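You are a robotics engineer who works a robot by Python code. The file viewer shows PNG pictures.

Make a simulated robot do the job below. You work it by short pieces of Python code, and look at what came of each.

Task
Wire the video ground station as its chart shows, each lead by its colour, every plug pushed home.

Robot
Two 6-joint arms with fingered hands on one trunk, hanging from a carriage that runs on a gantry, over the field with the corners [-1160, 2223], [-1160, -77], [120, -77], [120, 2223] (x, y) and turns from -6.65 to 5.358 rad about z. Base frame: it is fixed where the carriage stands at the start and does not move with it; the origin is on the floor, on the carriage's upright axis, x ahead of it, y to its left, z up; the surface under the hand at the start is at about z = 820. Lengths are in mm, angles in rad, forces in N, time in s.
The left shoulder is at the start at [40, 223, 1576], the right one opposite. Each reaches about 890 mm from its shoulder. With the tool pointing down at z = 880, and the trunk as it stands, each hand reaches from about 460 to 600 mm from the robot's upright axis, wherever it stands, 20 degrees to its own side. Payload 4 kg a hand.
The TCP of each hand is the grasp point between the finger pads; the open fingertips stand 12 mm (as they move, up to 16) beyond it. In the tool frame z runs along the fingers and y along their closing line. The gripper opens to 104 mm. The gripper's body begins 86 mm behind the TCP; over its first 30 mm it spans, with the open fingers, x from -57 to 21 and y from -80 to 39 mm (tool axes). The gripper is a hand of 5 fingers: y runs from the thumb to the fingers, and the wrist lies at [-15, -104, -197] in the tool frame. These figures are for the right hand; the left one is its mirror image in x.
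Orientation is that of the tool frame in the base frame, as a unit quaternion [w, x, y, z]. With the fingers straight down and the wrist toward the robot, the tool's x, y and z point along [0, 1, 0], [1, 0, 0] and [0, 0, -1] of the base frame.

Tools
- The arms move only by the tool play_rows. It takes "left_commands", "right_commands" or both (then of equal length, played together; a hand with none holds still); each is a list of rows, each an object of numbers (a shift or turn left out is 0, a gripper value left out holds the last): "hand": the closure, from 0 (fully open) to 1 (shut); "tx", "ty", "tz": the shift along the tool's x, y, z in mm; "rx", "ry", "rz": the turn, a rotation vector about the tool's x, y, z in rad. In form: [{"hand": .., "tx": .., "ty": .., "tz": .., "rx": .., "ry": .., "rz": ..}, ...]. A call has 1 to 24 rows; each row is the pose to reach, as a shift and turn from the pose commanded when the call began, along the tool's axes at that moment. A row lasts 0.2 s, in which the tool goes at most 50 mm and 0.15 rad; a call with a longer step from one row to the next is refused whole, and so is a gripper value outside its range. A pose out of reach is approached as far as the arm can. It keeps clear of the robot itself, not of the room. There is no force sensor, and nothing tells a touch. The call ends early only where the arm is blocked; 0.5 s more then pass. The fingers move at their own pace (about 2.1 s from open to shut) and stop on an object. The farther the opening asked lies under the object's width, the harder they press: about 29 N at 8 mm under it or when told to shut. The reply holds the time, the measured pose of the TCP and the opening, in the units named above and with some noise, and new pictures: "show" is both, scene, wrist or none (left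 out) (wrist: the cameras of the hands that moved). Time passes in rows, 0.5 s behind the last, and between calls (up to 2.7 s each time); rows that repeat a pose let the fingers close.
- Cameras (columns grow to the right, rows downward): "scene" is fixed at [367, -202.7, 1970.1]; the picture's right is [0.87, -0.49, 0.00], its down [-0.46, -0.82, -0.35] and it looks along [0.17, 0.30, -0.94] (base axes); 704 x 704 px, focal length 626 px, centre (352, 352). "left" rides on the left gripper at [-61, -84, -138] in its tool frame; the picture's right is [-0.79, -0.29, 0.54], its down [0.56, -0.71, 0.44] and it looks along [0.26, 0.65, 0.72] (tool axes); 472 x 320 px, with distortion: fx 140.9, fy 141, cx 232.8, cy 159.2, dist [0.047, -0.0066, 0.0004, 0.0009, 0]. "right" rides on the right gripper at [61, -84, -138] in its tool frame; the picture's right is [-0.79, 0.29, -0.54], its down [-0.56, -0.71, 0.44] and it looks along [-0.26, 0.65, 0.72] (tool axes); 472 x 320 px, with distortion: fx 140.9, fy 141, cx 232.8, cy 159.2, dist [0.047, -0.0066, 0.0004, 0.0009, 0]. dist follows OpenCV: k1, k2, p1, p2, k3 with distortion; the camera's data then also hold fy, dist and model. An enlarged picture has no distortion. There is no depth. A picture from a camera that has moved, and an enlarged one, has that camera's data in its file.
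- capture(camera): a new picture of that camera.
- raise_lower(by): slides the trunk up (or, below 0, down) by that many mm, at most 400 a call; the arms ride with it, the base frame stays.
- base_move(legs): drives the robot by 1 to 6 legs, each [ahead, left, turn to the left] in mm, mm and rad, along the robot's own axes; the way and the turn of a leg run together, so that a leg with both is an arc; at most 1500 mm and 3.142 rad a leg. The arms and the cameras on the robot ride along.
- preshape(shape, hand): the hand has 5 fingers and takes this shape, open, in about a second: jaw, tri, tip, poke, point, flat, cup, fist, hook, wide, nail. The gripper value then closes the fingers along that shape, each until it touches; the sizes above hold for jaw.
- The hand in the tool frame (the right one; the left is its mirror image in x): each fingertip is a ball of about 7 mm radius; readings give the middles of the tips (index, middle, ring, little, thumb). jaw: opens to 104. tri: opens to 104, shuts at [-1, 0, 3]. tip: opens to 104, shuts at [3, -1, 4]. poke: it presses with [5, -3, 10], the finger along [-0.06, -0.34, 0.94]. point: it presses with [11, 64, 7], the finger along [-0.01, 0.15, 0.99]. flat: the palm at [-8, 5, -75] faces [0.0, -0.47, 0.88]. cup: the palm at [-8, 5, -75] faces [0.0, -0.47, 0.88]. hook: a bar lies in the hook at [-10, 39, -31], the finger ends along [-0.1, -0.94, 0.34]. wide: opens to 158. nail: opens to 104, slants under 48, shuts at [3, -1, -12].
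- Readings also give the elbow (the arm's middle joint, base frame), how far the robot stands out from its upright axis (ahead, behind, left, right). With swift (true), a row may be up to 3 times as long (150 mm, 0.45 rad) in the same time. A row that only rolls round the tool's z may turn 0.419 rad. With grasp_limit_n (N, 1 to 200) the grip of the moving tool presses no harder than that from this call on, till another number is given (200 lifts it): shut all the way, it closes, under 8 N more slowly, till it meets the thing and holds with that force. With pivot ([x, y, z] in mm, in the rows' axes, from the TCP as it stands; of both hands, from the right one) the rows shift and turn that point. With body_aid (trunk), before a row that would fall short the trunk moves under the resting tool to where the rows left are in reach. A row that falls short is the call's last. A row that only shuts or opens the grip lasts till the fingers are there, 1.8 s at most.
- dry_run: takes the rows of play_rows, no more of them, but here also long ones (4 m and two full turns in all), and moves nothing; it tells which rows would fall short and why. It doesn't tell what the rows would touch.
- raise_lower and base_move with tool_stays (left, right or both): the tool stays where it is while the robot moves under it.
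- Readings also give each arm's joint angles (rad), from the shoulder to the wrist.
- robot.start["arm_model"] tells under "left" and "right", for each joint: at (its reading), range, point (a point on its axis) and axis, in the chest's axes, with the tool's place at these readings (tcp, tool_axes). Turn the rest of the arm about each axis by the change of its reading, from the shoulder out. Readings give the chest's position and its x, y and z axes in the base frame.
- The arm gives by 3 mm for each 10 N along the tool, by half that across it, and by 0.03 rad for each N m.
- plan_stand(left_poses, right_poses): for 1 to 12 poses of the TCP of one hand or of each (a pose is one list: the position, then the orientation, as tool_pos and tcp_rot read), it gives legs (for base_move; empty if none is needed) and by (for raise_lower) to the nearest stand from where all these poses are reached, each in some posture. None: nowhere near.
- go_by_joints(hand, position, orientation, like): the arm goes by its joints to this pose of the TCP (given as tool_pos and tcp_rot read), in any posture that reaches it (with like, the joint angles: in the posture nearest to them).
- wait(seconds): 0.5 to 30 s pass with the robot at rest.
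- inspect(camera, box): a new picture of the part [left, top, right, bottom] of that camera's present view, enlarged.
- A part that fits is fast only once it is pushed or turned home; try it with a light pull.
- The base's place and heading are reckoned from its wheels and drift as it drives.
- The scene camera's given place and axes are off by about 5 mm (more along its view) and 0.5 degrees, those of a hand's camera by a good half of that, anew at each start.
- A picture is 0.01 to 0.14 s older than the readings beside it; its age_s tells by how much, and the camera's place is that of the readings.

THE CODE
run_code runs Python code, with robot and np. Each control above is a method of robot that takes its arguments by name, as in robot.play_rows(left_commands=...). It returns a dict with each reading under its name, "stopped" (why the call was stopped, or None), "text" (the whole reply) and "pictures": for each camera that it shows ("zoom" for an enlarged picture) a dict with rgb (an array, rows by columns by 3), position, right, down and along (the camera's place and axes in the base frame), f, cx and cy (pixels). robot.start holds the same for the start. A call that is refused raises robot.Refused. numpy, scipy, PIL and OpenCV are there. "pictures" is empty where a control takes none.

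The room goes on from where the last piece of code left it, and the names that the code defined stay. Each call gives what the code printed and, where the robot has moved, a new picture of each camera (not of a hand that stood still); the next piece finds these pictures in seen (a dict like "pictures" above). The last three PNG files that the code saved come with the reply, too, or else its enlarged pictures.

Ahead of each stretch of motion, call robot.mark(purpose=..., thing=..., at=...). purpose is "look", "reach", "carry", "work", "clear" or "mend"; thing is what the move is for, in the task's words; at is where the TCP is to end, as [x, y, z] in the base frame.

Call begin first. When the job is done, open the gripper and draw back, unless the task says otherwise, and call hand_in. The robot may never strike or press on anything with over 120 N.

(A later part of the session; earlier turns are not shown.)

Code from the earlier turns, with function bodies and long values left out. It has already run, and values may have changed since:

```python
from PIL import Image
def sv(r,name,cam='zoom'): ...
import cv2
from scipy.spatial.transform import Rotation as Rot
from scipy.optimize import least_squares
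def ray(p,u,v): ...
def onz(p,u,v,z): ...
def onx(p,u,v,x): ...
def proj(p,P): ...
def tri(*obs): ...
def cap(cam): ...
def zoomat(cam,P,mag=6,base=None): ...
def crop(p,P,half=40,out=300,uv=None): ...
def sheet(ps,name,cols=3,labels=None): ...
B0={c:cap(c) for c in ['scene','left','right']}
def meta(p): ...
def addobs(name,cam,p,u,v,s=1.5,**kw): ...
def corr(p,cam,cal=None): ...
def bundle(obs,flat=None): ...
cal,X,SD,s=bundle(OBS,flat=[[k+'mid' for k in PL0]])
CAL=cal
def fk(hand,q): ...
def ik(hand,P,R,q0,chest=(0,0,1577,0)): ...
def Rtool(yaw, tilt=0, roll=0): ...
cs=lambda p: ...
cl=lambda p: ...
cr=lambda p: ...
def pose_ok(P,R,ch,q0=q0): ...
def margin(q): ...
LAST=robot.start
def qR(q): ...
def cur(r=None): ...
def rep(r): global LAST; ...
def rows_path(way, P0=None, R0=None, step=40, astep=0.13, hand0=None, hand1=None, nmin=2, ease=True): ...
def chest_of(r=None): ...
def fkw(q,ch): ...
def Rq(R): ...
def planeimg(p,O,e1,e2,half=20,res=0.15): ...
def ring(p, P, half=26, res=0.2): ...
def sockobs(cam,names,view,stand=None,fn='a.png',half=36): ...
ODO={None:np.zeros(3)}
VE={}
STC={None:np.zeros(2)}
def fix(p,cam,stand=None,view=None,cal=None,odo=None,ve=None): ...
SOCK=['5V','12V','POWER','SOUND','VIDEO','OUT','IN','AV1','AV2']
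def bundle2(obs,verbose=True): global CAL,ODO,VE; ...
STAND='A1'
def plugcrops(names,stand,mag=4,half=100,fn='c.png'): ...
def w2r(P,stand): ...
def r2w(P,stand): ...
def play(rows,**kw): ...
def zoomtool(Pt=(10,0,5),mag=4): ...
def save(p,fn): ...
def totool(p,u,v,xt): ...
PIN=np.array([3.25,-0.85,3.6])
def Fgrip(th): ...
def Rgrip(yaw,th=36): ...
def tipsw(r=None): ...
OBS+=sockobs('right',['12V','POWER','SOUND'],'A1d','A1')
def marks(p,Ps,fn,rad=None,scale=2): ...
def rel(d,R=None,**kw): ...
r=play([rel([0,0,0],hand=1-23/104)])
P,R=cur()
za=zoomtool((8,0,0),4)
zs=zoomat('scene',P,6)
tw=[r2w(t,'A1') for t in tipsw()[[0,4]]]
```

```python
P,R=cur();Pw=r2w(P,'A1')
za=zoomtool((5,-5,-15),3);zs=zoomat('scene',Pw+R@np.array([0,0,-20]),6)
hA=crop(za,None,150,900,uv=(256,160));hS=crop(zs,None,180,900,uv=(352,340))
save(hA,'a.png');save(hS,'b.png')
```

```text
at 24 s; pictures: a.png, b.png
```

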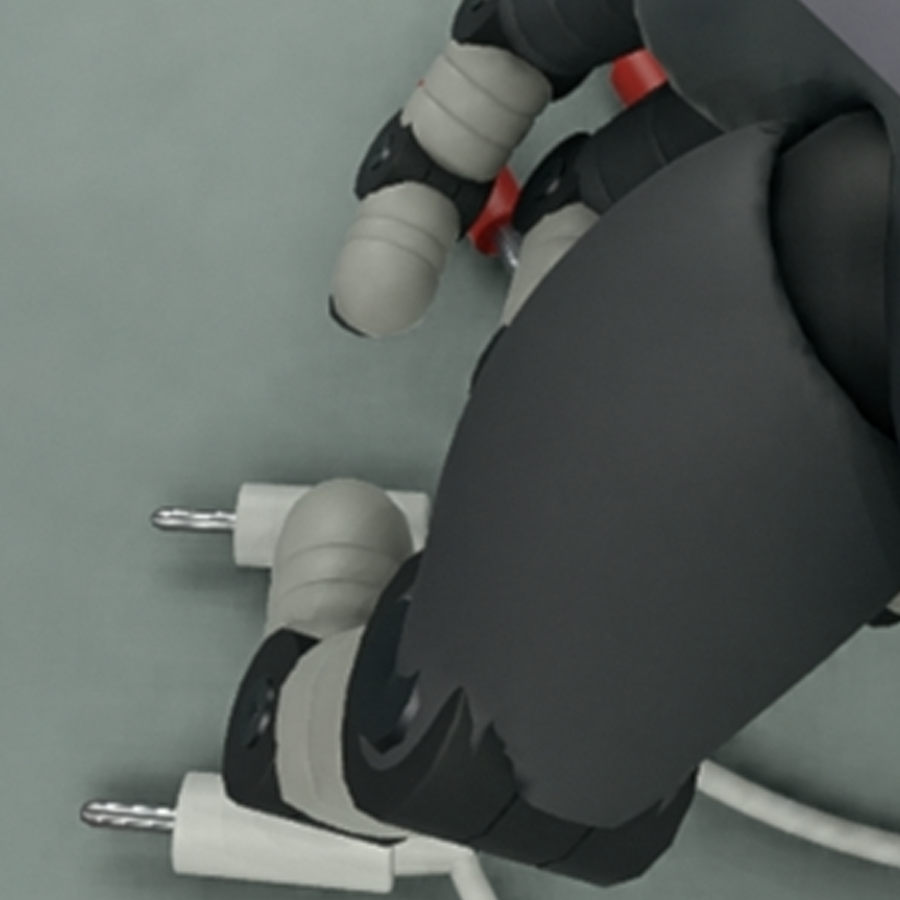

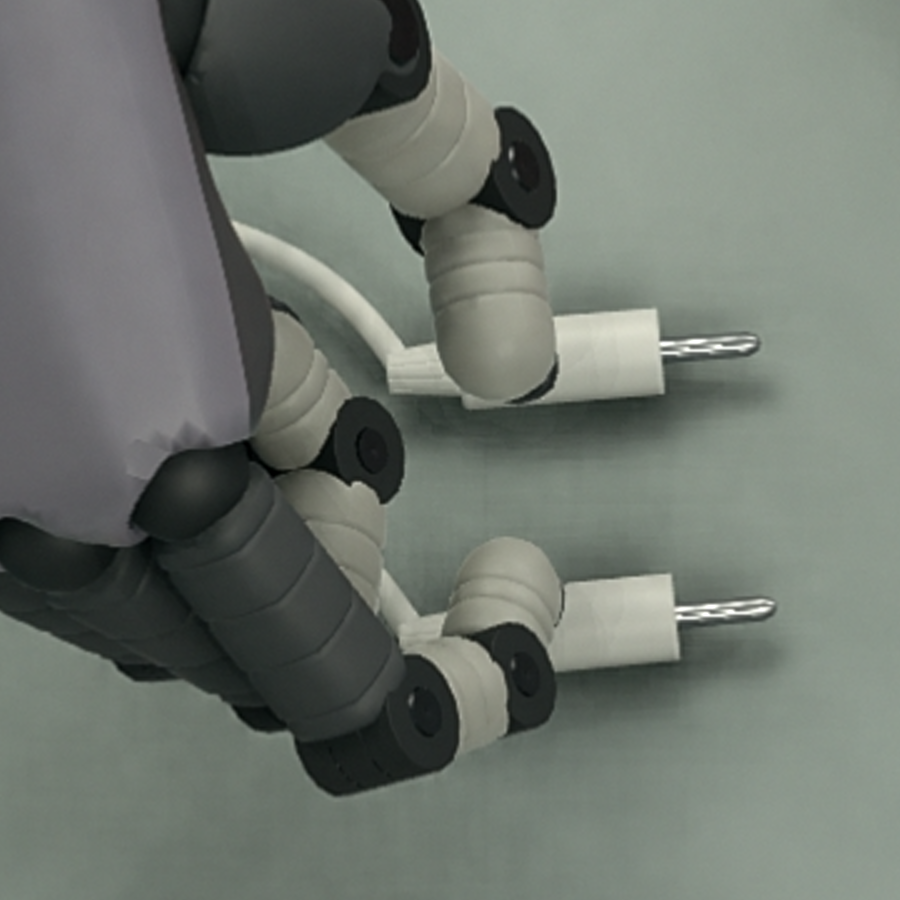

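```python
fA=fix(hA,'right','A1');fS=cs(hS)
Rw=Rot.from_rotvec([0,0,ODO['A1'][2]]).as_matrix()@R
for nm,a,b in [('thumb tip',(344,545),(495,343)),('index tip',(383,283),(507,592)),('thumb IP cap',(260,713),(523,166)),('index DIP cap',(380,160),(527,675)),('index PIP cap',(478,12),(424,712)),('middle PIP cap',(548,184),(372,449)),('thumb MP cap',(385,705),(403,25)),('W1tip',(162,519),(765,609)),('W2tip',(91,814),(750,344))]:
    Q,e=tri((fA,*a),(fS,*b));print(nm,(Rw.T@(Q-Pw)).round(1),Q.round(1),e)
```

```text
thumb tip [  3.  -19.7 -12.1] [596.6 390.8 869.9] [0.1, 0.1]
index tip [  9.2  16.5 -10. ] [581.  357.6 868.3] [0.2, 0.2]
thumb IP cap [  7.9 -42.4 -17. ] [610.2 408.1 878.8] [0.2, 0.2]
index DIP cap [ 17.4  30.9 -13.4] [576.3 342.5 874.3] [0.0, 0.0]
index PIP cap [ 19.   44.2 -33.2] [559.6 336.1 890.2] [0.5, 0.5]
middle PIP cap [ 11.1  11.  -44.8] [567.6 370.3 898.3] [2.1, 2.1]
thumb MP cap [ 11.4 -48.2 -47.6] [600.1 419.2 906.3] [0.3, 0.3]
W1tip [ 8.6 -2.7 43.1] [618.8 359.5 826.3] [0.0, 0.0]
W2tip [  0.7 -43.3  42.2] [636.5 396.9 826.4] [0.0, 0.0]
at 24 s; pictures: none, as the robot has not moved
```

```python
TOBS=[]
t=np.array(LAST['right_fingertips'])
for tt,a,b in [(t[4],(344,545),(495,343)),(t[0],(383,283),(507,592))]:
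    TOBS.append(dict(cam='right',p=meta(hA),u=a[0],v=a[1],Q=P+R@tt,stand='A1'))
    TOBS.append(dict(cam='scene',p=meta(hS),u=b[0],v=b[1],Q=P+R@tt,stand='A1'))
def bundle2(obs,verbose=True):
    global CAL,ODO,VE
    names=sorted({o['name'] for o in obs if sum(1 for b in obs if b['name']==o['name'])>1})
    obs=[o for o in obs if o['name'] in names]
    X0=np.array([X[n] if n in X else tri(*[(fix(o['p'],o['cam'],o.get('stand')),o['u'],o['v']) for o in obs if o['name']==n])[0] for n in names])
    cams=['scene','left','right']
    stands=sorted({o.get('stand') for o in obs if o.get('stand')});views=sorted({o['view'] for o in obs if o['cam']!='scene'})
    pri=np.r_[[4,4,10,.007,.007,.007],[2.5,2.5,3,.005,.005,.005]*2,[10,10,.01]*len(stands),[.4,.4,.4,.0012,.0012,.0012]*len(views)]
    n0=len(pri);ns=18+3*len(stands)
    def un(x):
        return ({c:x[6*i:6*i+6] for i,c in enumerate(cams)},{s_:x[18+3*i:21+3*i] for i,s_ in enumerate(stands)},{v:x[ns+6*i:ns+6*i+6] for i,v in enumerate(views)},x[n0:].reshape(-1,3))
    grp={}
    for o in obs: grp.setdefault((o['cam'],o.get('stand'),o.get('view'),tuple(np.round(o['p']['position'],2)),tuple(np.round(o['p']['along'],4))),[]).append(o)
    G=[(k,l[0]['p'],np.array([names.index(o['name']) for o in l]),np.array([[(o['u']-o['p']['cx'])/o['p']['f'],(o['v']-o['p']['cy'])/o['p']['f']] for o in l]),np.array([o['p']['f']/o['s'] for o in l])) for k,l in grp.items()]
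    order=[o for l in grp.values() for o in l]
    mids=[i for i,n in enumerate(names) if n.endswith('mid')];sk=[i for i,n in enumerate(names) if n in SOCK]
    def res(x):
        cal,odo,ve,Xx=un(x);r=[]
        for k,p,ii,uv,w in G:
            q=fix(p,k[0],k[1],k[2],cal,odo,ve);d=Xx[ii]-q['position']
            zz=d@q['along'];r.append(((np.c_[d@q['right']/zz,d@q['down']/zz]-uv)*w[:,None]).ravel())
        for o in TOBS:
            q=corr(o['p'],o['cam'],cal);Q=o['Q']
            if o['cam']=='scene':
                od=odo[o['stand']];c=np.r_[STC[o['stand']],0];Q=Rot.from_rotvec([0,0,od[2]]).as_matrix()@(Q-c)+c+np.r_[od[:2],0]
            r.append((proj(q,Q)-[o['u'],o['v']])*np.linalg.norm(Q-q['position'])/q['f']/0.6)
        r.append(x[:n0]/pri);r.append((Xx[mids,2]-Xx[mids,2].mean())/0.4);r.append((Xx[sk,2]-Xx[sk,2].mean())/0.3)
        return np.concatenate(r)
    x0=np.r_[np.concatenate([CAL[c] for c in cams]),np.concatenate([ODO.get(s_,np.zeros(3)) for s_ in stands]+[VE.get(v,np.zeros(6)) for v in views]),X0.ravel()]
    s=least_squares(res,x0,x_scale=np.r_[pri,np.ones(X0.size)],loss='soft_l1',f_scale=2)
    sd=np.sqrt(np.diag(np.linalg.inv(s.jac.T@s.jac)))
    CAL,ODO,VE,Xx=un(s.x);X.update(dict(zip(names,Xx)));SD.update(dict(zip(names,sd[n0:].reshape(-1,3))))
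    rr=np.abs(s.fun[:2*len(order)]).reshape(-1,2).max(1)
    if verbose:
        print('rms',np.sqrt(np.mean(s.fun**2)).round(2),'bad',[(o['name'],o['view'],round(e,1)) for o,e in zip(order,rr) if e>2.5],'tool',s.fun[2*len(order):2*len(order)+2*len(TOBS)].round(1))
        print('CAL',{c:np.r_[v[:3],v[3:]*1000].round(1) for c,v in CAL.items()},'sd right',np.r_[sd[12:15],sd[15:18]*1000].round(1));print('ODO',{c:np.r_[v[:2],v[2]*1000].round(1) for c,v in ODO.items()})
    return s
OBS+=sockobs('right',['12V','POWER','SOUND'],'A1e','A1')
addobs('W2tip','right',hA,91,814,3,view='A1e',stand='A1')
s=bundle2(OBS)
for k in ['12V','OUT','AV2','W1tip','W1mid','W2tip']:print(k,X[k].round(1),SD[k].round(1))
fA=fix(hA,'right','A1','A1e');fS=cs(hS)
tipn=tri((fA,162,519),(fS,765,609));print(tipn)
fr=onz(fS,675,617,tipn[0][2]);print(fr,np.degrees(np.arctan2(*(tipn[0]-fr)[[1,0]])))
```

```text
12V [ 0.  -1.1  0.1] [10.15, 10.18]
POWER [ 0.  -1.3  0.4] [10.16, 10.06]
SOUND [ 0.  -1.2  0.5] [10.06, 10.0]
rms 0.4 bad [] tool [-0.3  0.1  0.8  0.3  1.2  0.  -0.7 -0.4]
CAL {'scene': array([  0.6,  -1.1, -14.5,  -4.6,   4.7,  -5.3]), 'left': array([-2.6,  2.8, -1.4, -1.3, -0.6, -0.3]), 'right': array([ 3.5,  3.8,  0.4, -1.8,  0.3,  5.3])} sd right [0.5 0.5 0.7 1.6 2.3 2.5]
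ODO {'A1': array([-0.8, -2.5,  0.1])}
12V [710.  362.  864.9] [1.4 0.9 0.7]
OUT [708.9 -59.2 865. ] [0.9 0.8 0.8]
AV2 [ 707.9 -400.4  864.9] [1.3 1.5 0.8]
W1tip [620.9 360.1 825.7] [1.4 0.9 0.8]
W1mid [596.9 370.2 826.5] [1.4 1.  0.8]
W2tip [636.8 397.2 825.8] [1.5 1.  0.9]
(array([619.161, 359.251, 825.733]), [0.0, 0.0])
[607.752 364.173 825.733] -23.33499812038509
at 24 s; pictures: a.png
```

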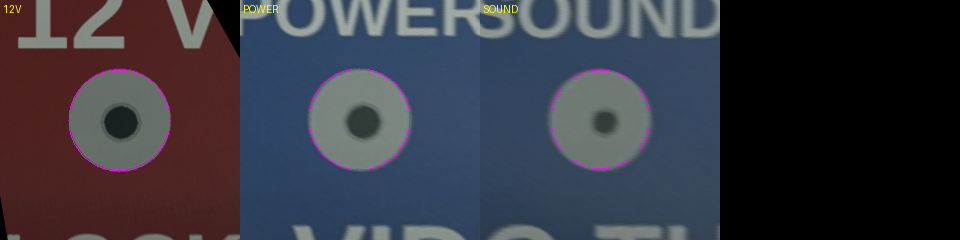

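```python
r=rep(robot.preshape(shape='tip',hand='right'))
yaw=-23.0;ax=np.array([np.cos(np.radians(yaw)),np.sin(np.radians(yaw)),0])
G=w2r(tipn[0]-27*ax,'A1');G[2]=826
Rg=Rgrip(yaw)
hw=1-22/104
rows=[rel([0,0,0],hand=hw)]+rows_path([(G+[0,0,14]-Rg@PIN,Rg),(G+[0,0,-0.5]-Rg@PIN,Rg)],step=8,astep=0.1)
print('target',G+[0,0,-0.5]-Rg@PIN)
r=play(rows)
print(tipsw()[[0,4]])
def look(mag=6,half=110,tp=(8,0,8),stand=None,circles=True):
    stand=STAND if stand is None else stand
    P,R=cur();Pw=r2w(P+R@np.array(tp,float),stand)
    za=zoomtool(tp,mag);zs=crop(zoomat('scene',Pw,6,cs(B0['scene'])),None,352,704,uv=(352,352))
    zs=crop(zs,None,half,440,uv=proj(cs(zs),Pw))
    tw=[r2w(t,stand) for t in tipsw()[[0,4]]] if circles else []
    marks(fix(za,'right',stand),tw,'a.png',[7,7]);marks(cs(zs),tw,'b.png',[7,7])
    return za,zs
za,zs=look()
```

```text
t 24.6 stopped None P [592.6 373.8 856.4] open 97.4 base [118.8, 777.6, 0.001] chest [116.7, 775.5, 1377.4]
  axes x [ 0.641 -0.515  0.569] y [-0.571 -0.816 -0.094] q [0.133, -0.023, 0.0, 1.318, -0.815, -1.421, 2.534]
  tips [[9.8, 54.2, 4.9], [-9.1, -3.8, -46.8], [-25.9, -7.0, -55.3], [-41.8, -9.9, -62.1], [0.0, -57.9, 2.3]]
target [590.663 374.283 826.498]
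t 28.2 stopped None P [591.3 374.5 829.8] open 22.7 base [118.8, 777.6, 0.001] chest [116.7, 775.3, 1377.5]
  axes x [ 0.634 -0.514  0.578] y [-0.577 -0.812 -0.089] q [0.143, -0.024, 0.0, 1.213, -0.84, -1.363, 2.616]
  tips [[7.2, 17.4, 3.3], [-10.1, -4.0, -47.3], [-25.9, -7.0, -55.3], [-41.8, -9.9, -62.1], [0.9, -18.9, 3.1]]
[[587.529 355.758 829.736]
 [604.368 388.527 829.494]]
at 28 s; pictures: scene, right, a.png, b.png
```

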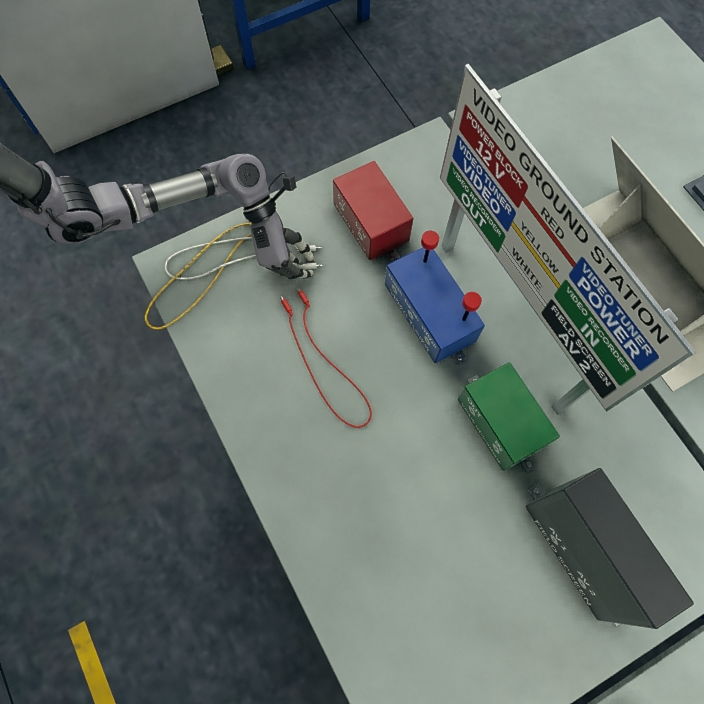

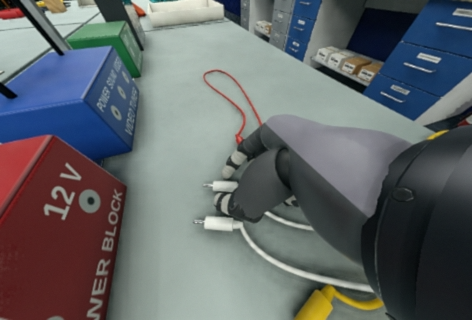

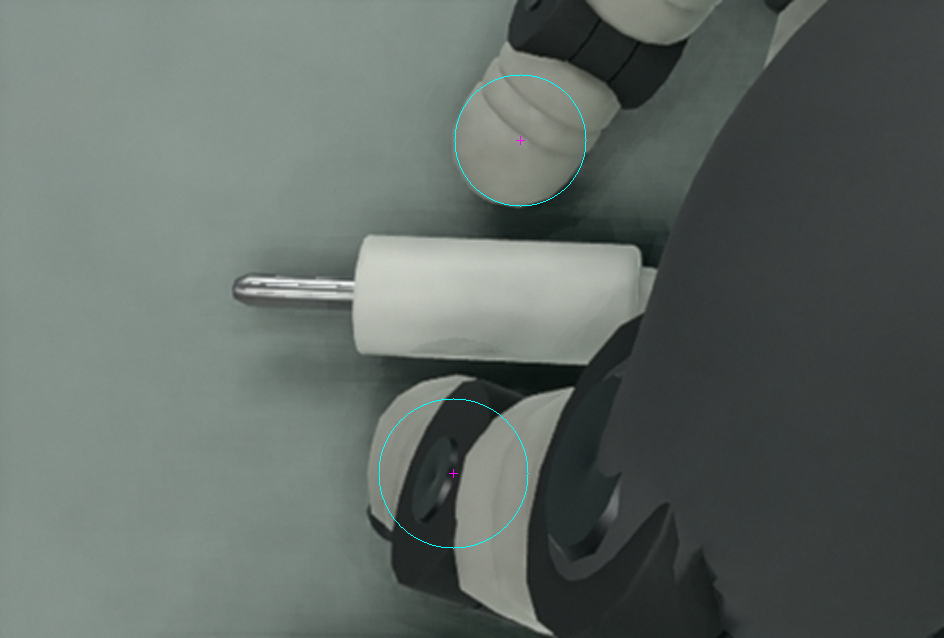

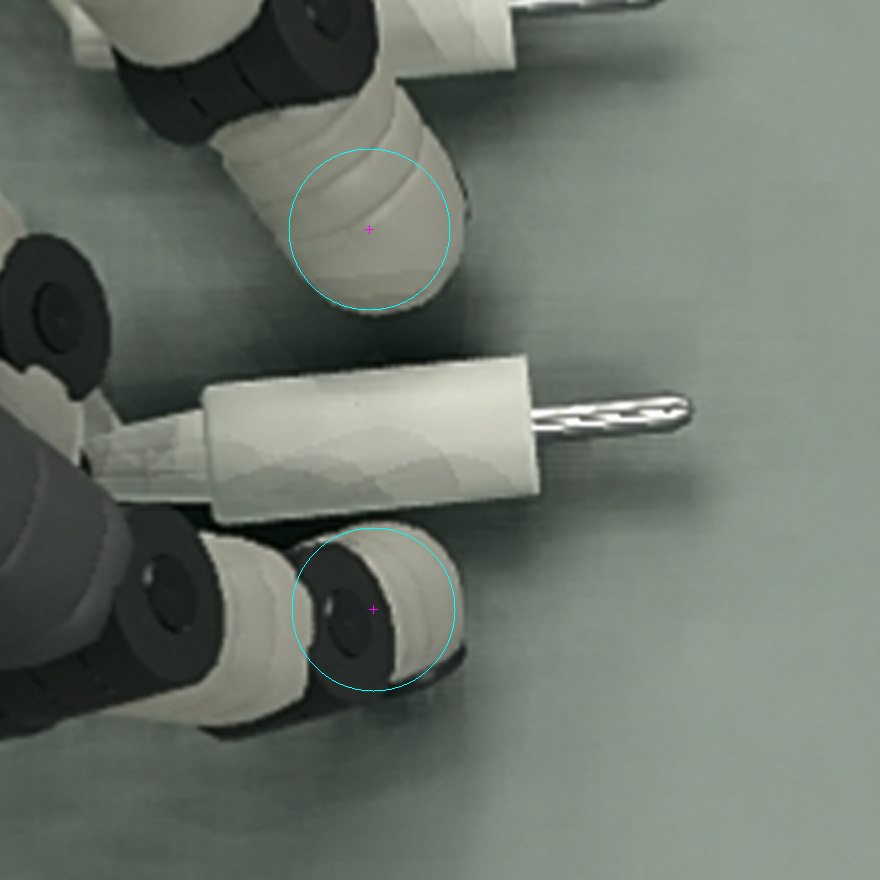

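```python
r=play([rel([0,0,0],hand=1.0)],grasp_limit_n=5)
print(tipsw()[[0,4]])
za,zs=look()
```

```text
t 29.1 stopped None P [591.9 374.7 828.9] open 15.5 base [118.8, 777.6, 0.001] chest [117.1, 775.5, 1377.4]
  axes x [ 0.634 -0.514  0.577] y [-0.576 -0.813 -0.091] q [0.143, -0.024, 0.0, 1.21, -0.838, -1.36, 2.618]
  tips [[5.5, 9.0, 2.8], [-10.2, -2.4, -54.4], [-26.3, -6.8, -63.7], [-42.3, -8.8, -68.4], [1.9, -13.3, 1.9]]
[[591.652 363.79  828.987]
 [601.743 384.009 829.663]]
at 29 s; pictures: scene, right, a.png, b.png
```

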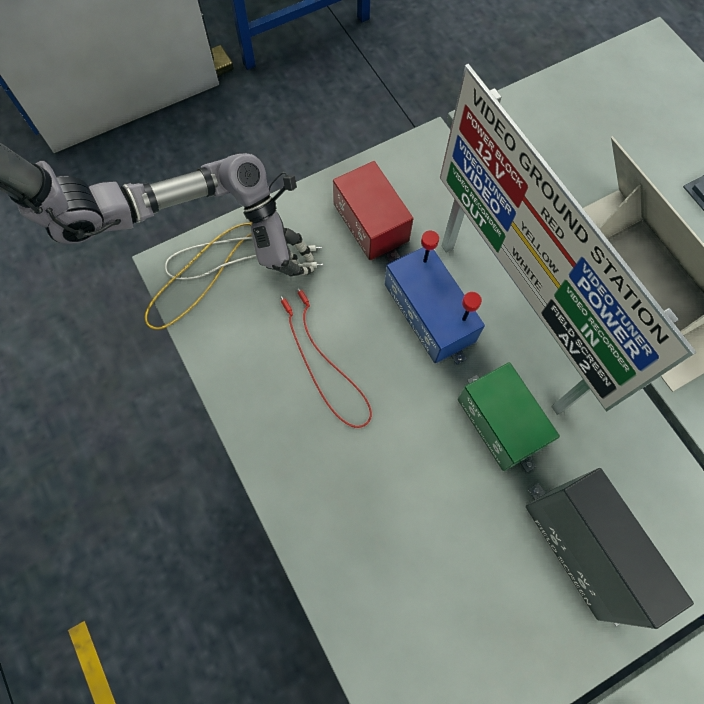

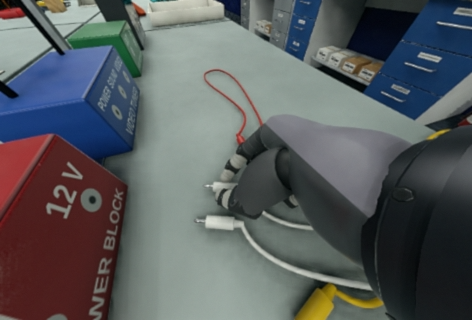

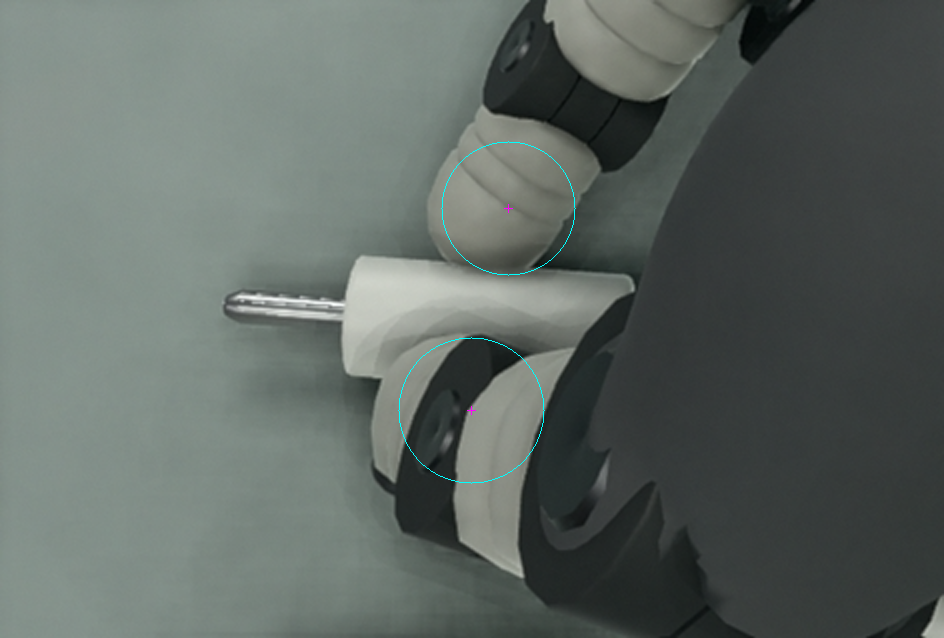

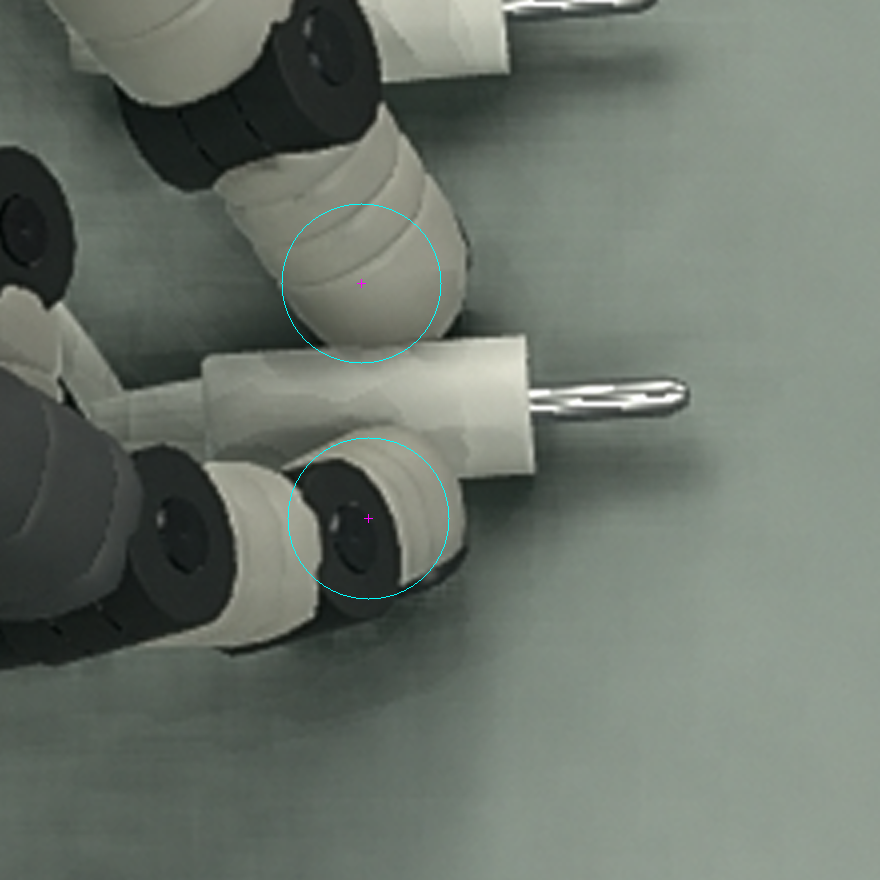

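```python
robot.mark(purpose='carry',thing='white lead, first plug',at=[591,374,856])
r=play([rel([0,0,z]) for z in (6,14,22,30)])
print(tipsw()[[0,4]])
za,zs=look()
```

```text
t 30.4 stopped None P [591.  372.6 856.1] open 10.8 base [118.8, 777.6, 0.001] chest [116.6, 775.5, 1377.4]
  axes x [ 0.636 -0.515  0.574] y [-0.579 -0.811 -0.086] q [0.133, -0.026, 0.0, 1.316, -0.826, -1.429, 2.541]
  tips [[5.7, 9.9, 3.3], [-9.7, -4.0, -53.3], [-26.8, -5.2, -61.2], [-42.4, -9.7, -67.4], [1.9, -12.3, 2.4]]
[[590.577 360.72  855.832]
 [600.554 380.927 856.295]]
at 30 s; pictures: scene, right, a.png, b.png
```

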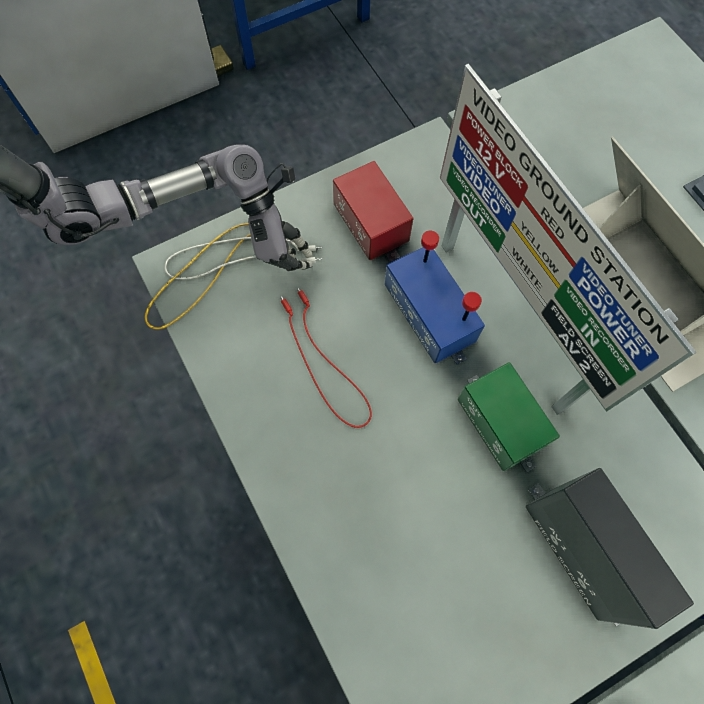

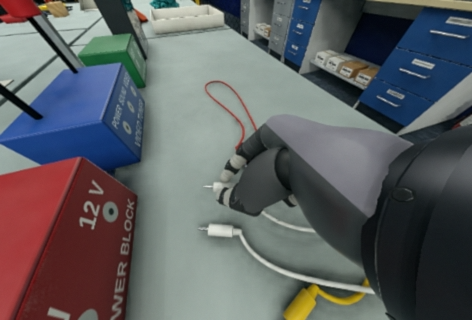

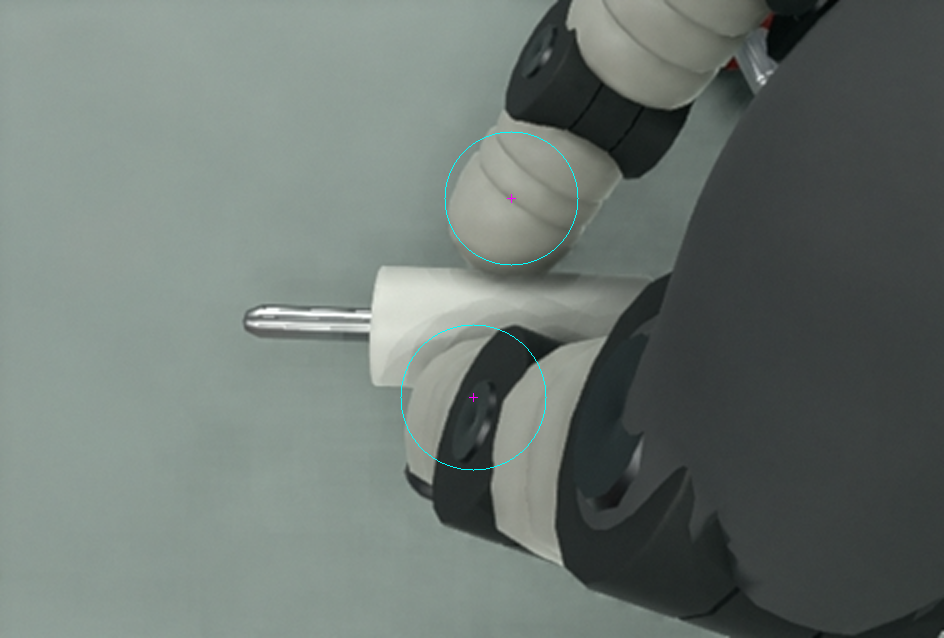

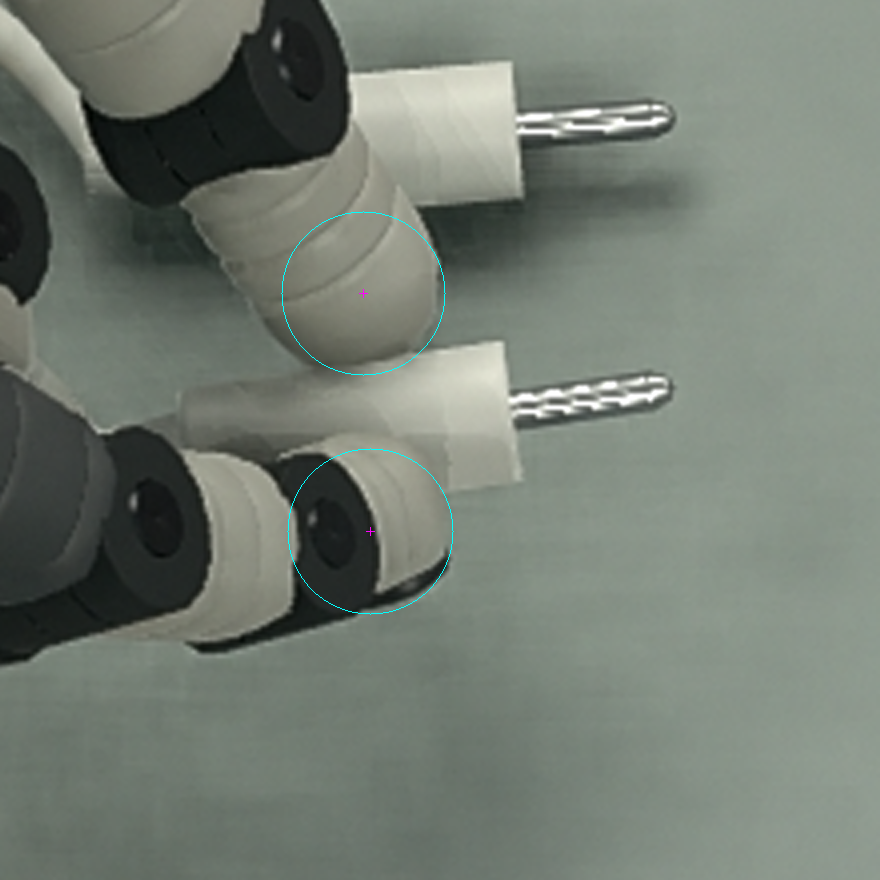

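```python
def fitplug(views,init,pinlen=14.0,pr=1.75):
    # views: list of (calibrated pic, {kind:[(u,v),..]}, scale). returns tip-sphere centre and axis
    def un(x):
        return x[:3],np.array([np.cos(x[4])*np.cos(x[3]),np.cos(x[4])*np.sin(x[3]),np.sin(x[4])])
    def f(x):
        T,a=un(x);r=[]
        for p,fe,sc in views:
            for kind,l in fe.items():
                for u,v in l:
                    o,d=ray(p,(u+.5)/sc-.5,(v+.5)/sc-.5)
                    if kind in('tip','front'):
                        Q=T if kind=='tip' else T-(pinlen-pr)*a
                        e=(Q-o)-d*((Q-o)@d);r+=list(e*(1 if kind=='tip' else 0.7))
                    else:
                        n=np.cross(a,d);n/=np.linalg.norm(n);dist=(T-o)@n
                        r.append(dist if kind=='axis' else abs(dist)-6.0)
        return np.array(r)
    s=least_squares(f,init)
    T,a=un(s.x);print('fit rms',np.sqrt(np.mean(s.fun**2)).round(2),'tip',T.round(1),'yaw,pitch',np.degrees(s.x[3:]).round(1))
    return T,a
def drawplug(p,T,a,fn,pinlen=14.0,pr=1.75,scale=2,extra=[]):
    im=marks(p,[T]+list(extra),None,[pr]+[0]*len(extra),scale)['rgb']
    d=T-p['position'];n=np.cross(a,d);n/=np.linalg.norm(n);F=T-(pinlen-pr)*a
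    px=lambda Q:tuple(int(round(c)) for c in (proj(p,Q)+.5)*scale-.5)
    for sg in(1,-1):
        cv2.line(im,px(F+sg*6*n),px(F-28*a+sg*6*n),(0,255,255),1);cv2.line(im,px(T+sg*pr*n),px(F+sg*pr*n),(0,255,255),1)
    m=np.cross(a,n);ts=np.linspace(0,2*np.pi,25)
    for t0,t1 in zip(ts,ts[1:]):cv2.line(im,px(F+6*(np.cos(t0)*n+np.sin(t0)*m)),px(F+6*(np.cos(t1)*n+np.sin(t1)*m)),(0,255,255),1)
    Image.fromarray(im).save(fn)
def inhand(T,a,stand=None):
    stand=STAND if stand is None else stand
    P,R=cur();Rz=Rot.from_rotvec([0,0,-ODO[stand][2]]).as_matrix()
    Tt=R.T@(w2r(T,stand)-P);at=R.T@Rz@a
    t=np.array(LAST['right_fingertips'])[[0,4]]
    for nm,q in zip(['index','thumb'],t):
        e=q-Tt;s_=e@at;e=e-s_*at;print(nm,'behind tip',round(-s_,1),'offset (world axes)',(R@e).round(1))
    print('tool',Tt.round(1),at.round(3))
    return Tt,at
fA=fix(za,'right','A1');fS=cs(zs)
T,a=fitplug([(fA,{'tip':[(260,321)],'front':[(377,326)],'edge':[(385,267),(450,268),(640,279),(385,386)]},2),(fS,{'tip':[(655,389)],'front':[(511,411)],'edge':[(190,391),(290,376),(495,343),(515,481),(460,490)]},2)],[618,360,853,-0.4,0])
Tt,at=inhand(T,a)
drawplug(fA,T,a,'a.png');drawplug(fS,T,a,'b.png')
```

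```text
fit rms 0.1 tip [618.1 360.6 851.8] yaw,pitch [-21.    4.1]
index behind tip 25.2 offset (world axes) [ -4.8 -11.4   5.9]
thumb behind tip 23.0 offset (world axes) [3.2 9.6 6.2]
tool [20.1 -8.  20.3] [ 0.818 -0.256  0.516]
at 30 s; pictures: a.png, b.png
```

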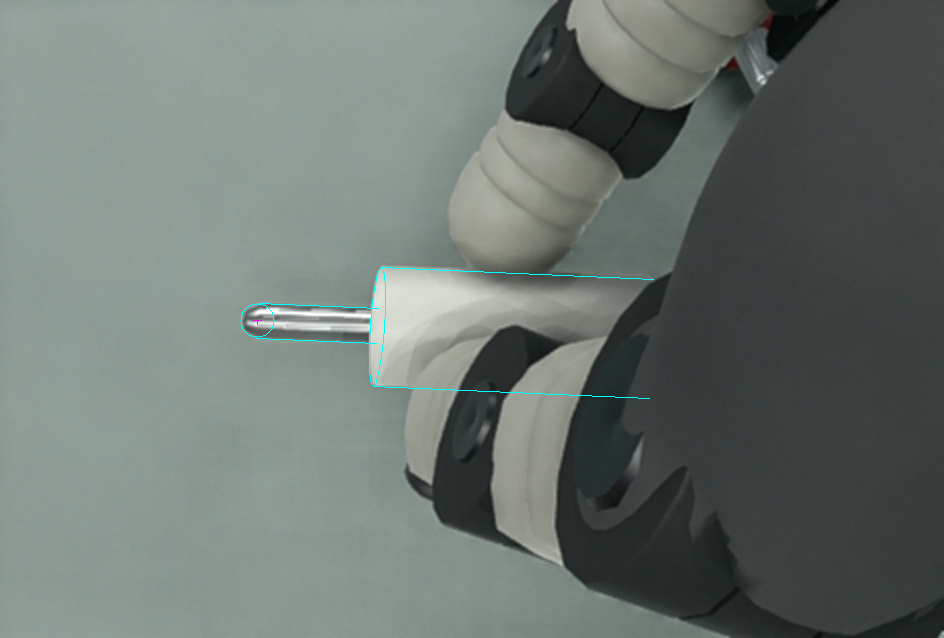

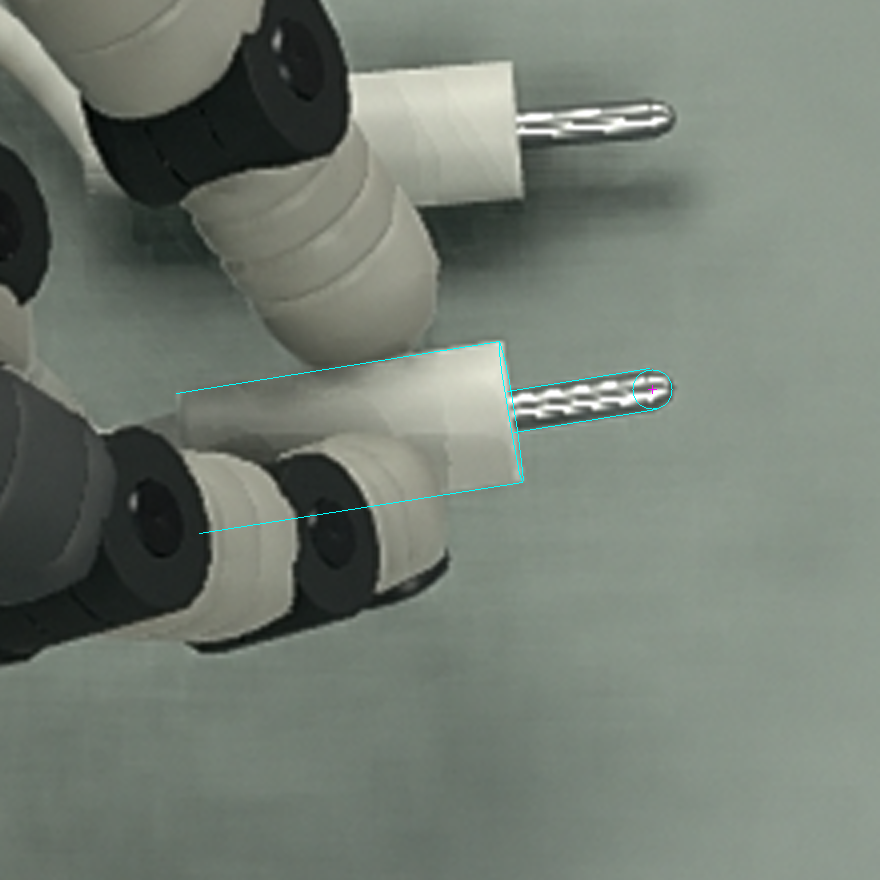

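```python
za0,zs0=za,zs
r=rep(robot.wait(seconds=1.5))
za,zs=look()
drawplug(fix(za,'right','A1'),T,a,'a.png');drawplug(cs(zs),T,a,'b.png')
```

```text
t 32.0 stopped None P [591.1 372.6 856. ] open 10.2 base [118.8, 777.6, 0.001] chest [116.7, 775.5, 1377.4]
  axes x [ 0.636 -0.515  0.574] y [-0.579 -0.811 -0.086] q [0.133, -0.026, 0.0, 1.314, -0.827, -1.428, 2.543]
  tips [[5.6, 9.3, 3.4], [-9.7, -4.2, -53.1], [-26.8, -5.2, -61.2], [-42.4, -9.7, -67.4], [1.9, -12.3, 2.4]]
at 32 s; pictures: scene, a.png, b.png
```

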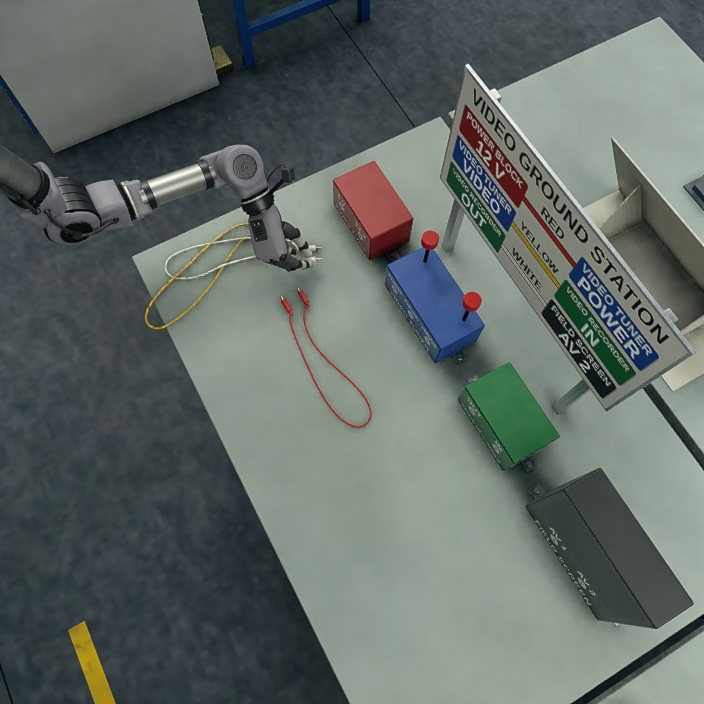

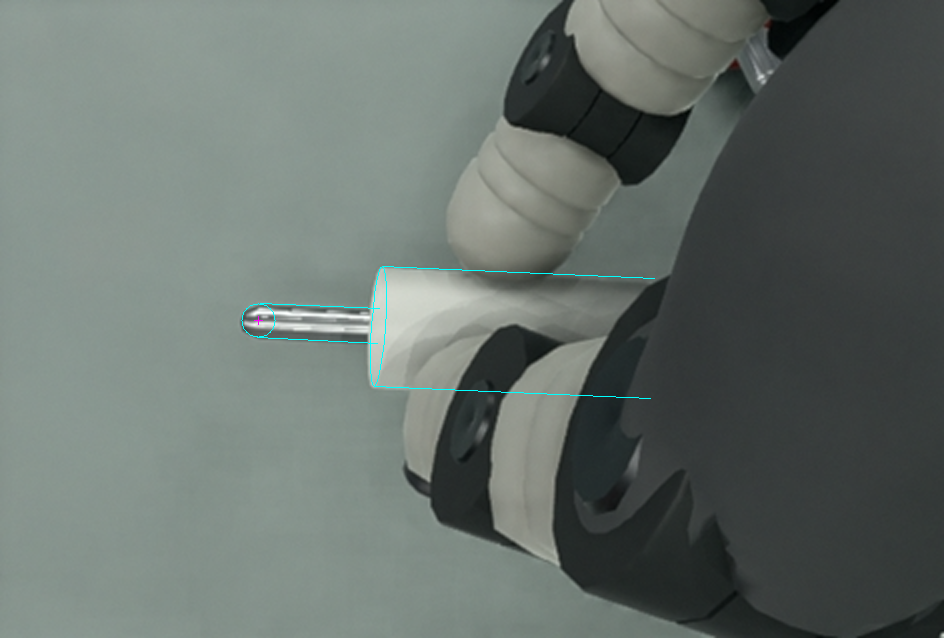

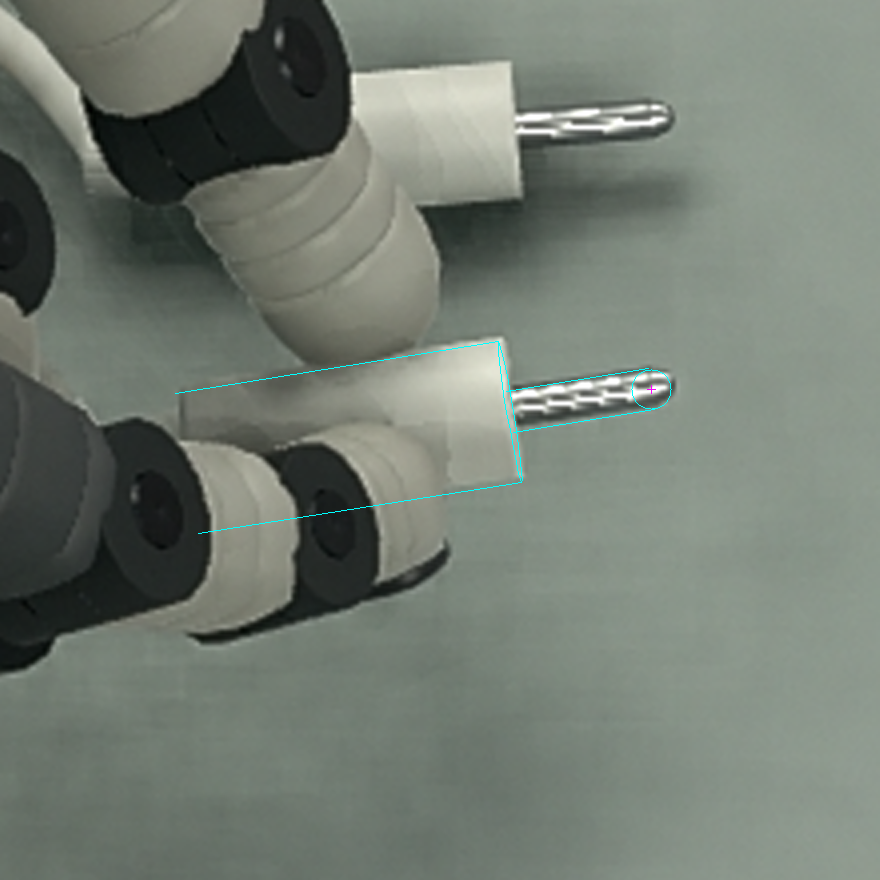

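```python
def Ralign(at,R):
    # smallest turn of the tool that lays the plug along the socket axis (+x)
    a=R@at;v=np.cross(a,[1,0,0]);return Rot.from_rotvec(v/np.linalg.norm(v)*np.arccos(np.clip(a[0],-1,1))).as_matrix()@R
P,R=cur();Ri=Ralign(at,R)
robot.mark(purpose='carry',thing='white lead, first plug, to recorder OUT',at=[615,-55,880])
tipP=np.array([645,366,880.])
r=play(rows_path([(tipP-Ri@Tt,Ri)],step=12,astep=0.1))
if r['right_opening']>6:
    r=rep(robot.base_move(legs=[[0,-425,0]]))
    STC['B1']=np.array(r['chest position'][:2]);ODO['B1']=np.zeros(3);STAND='B1'
za,zs=look()
```

```text
t 33.5 stopped None P [617.  365.9 887.9] open 10.2 base [118.8, 777.6, 0.001] chest [116.7, 775.5, 1377.4]
  axes x [ 0.816 -0.248  0.522] y [-0.255 -0.965 -0.059] q [0.094, 0.045, 0.0, 1.487, -0.689, -1.312, 2.126]
  tips [[5.6, 9.3, 3.4], [-9.7, -4.2, -53.1], [-26.8, -5.2, -61.2], [-42.4, -9.7, -67.4], [1.9, -12.3, 2.4]]
t 36.7 stopped None P [616.1 -57.9 886.6] open 0.0 base [116.7, 352.4, 0.001] chest [117.3, 350.9, 1377.9]
  axes x [ 0.816 -0.248  0.522] y [-0.255 -0.965 -0.059] q [0.094, 0.045, 0.0, 1.485, -0.689, -1.311, 2.129]
  tips [[5.9, 2.8, 4.1], [-10.5, -4.0, -49.5], [-25.3, -6.5, -57.9], [-42.0, -9.3, -63.8], [-0.3, -5.7, 2.7]]
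at 37 s; pictures: scene, right, left, a.png, b.png
```

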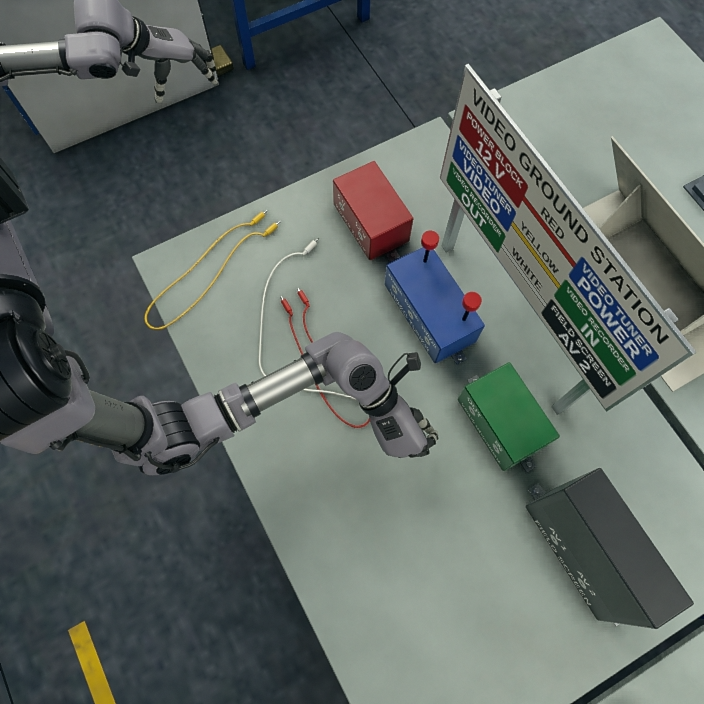

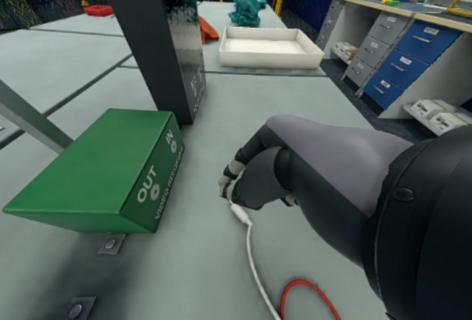

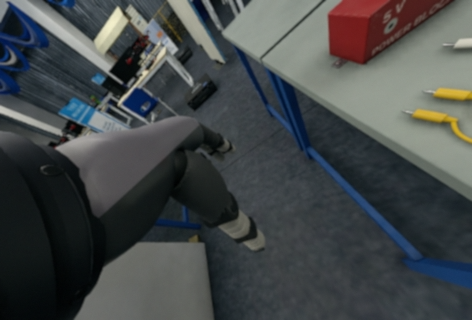

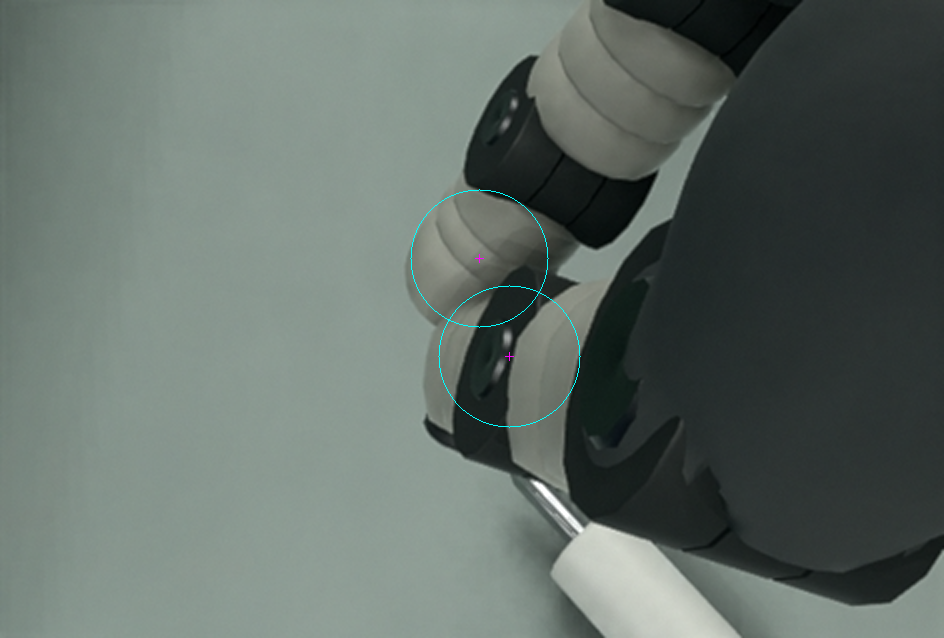

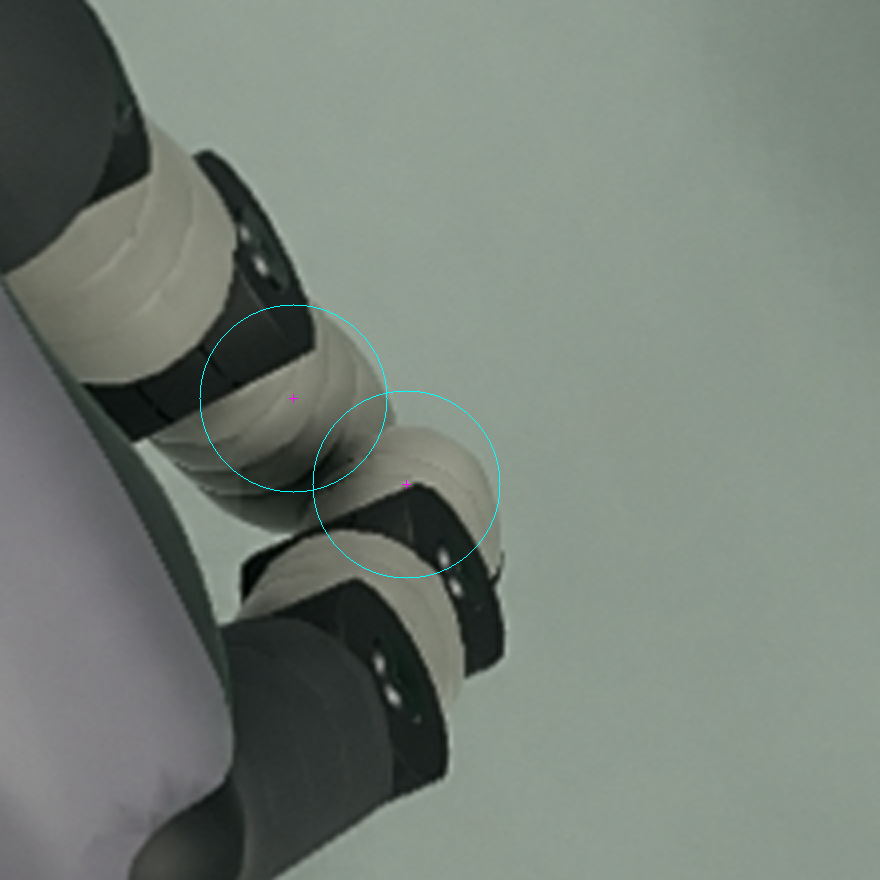

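```python
OBS+=sockobs('right',['OUT','IN','AV1','AV2'],'B1a','B1')
s=bundle2(OBS)
b=fix(cap('right'),'right','B1','B1a')
Q=onz(b,240,212,826);print(Q)
za=zoomat('right',Q,6,b);marks(za,[],'b.png')
```

```text
OUT [0.  5.  2.6] [9.95, 9.95]
IN [0.  6.8 2.8] [9.97, 9.94]
AV1 [ 0.  11.5  2.9] [9.85, 9.78]
AV2 [ 0.  13.9  2.9] [9.94, 9.83]
rms 0.4 bad [] tool [-0.3  0.1  0.7  0.3  1.2  0.1 -0.8 -0.4]
CAL {'scene': array([  0.7,  -0.4, -14.5,  -3.8,   4.5,  -5.8]), 'left': array([-2.8,  2.8, -1.7, -1.7, -0.8, -0.5]), 'right': array([ 3.5,  3.9,  0.2, -0.7,  0.5,  5.3])} sd right [0.5 0.5 0.7 1.3 2.3 2.5]
ODO {'A1': array([-0.8, -2.2,  0.1]), 'B1': array([-1.1, -2.5, -1.4])}
[597.371 -49.829 826.   ]
at 37 s; pictures: a.png, b.png
```

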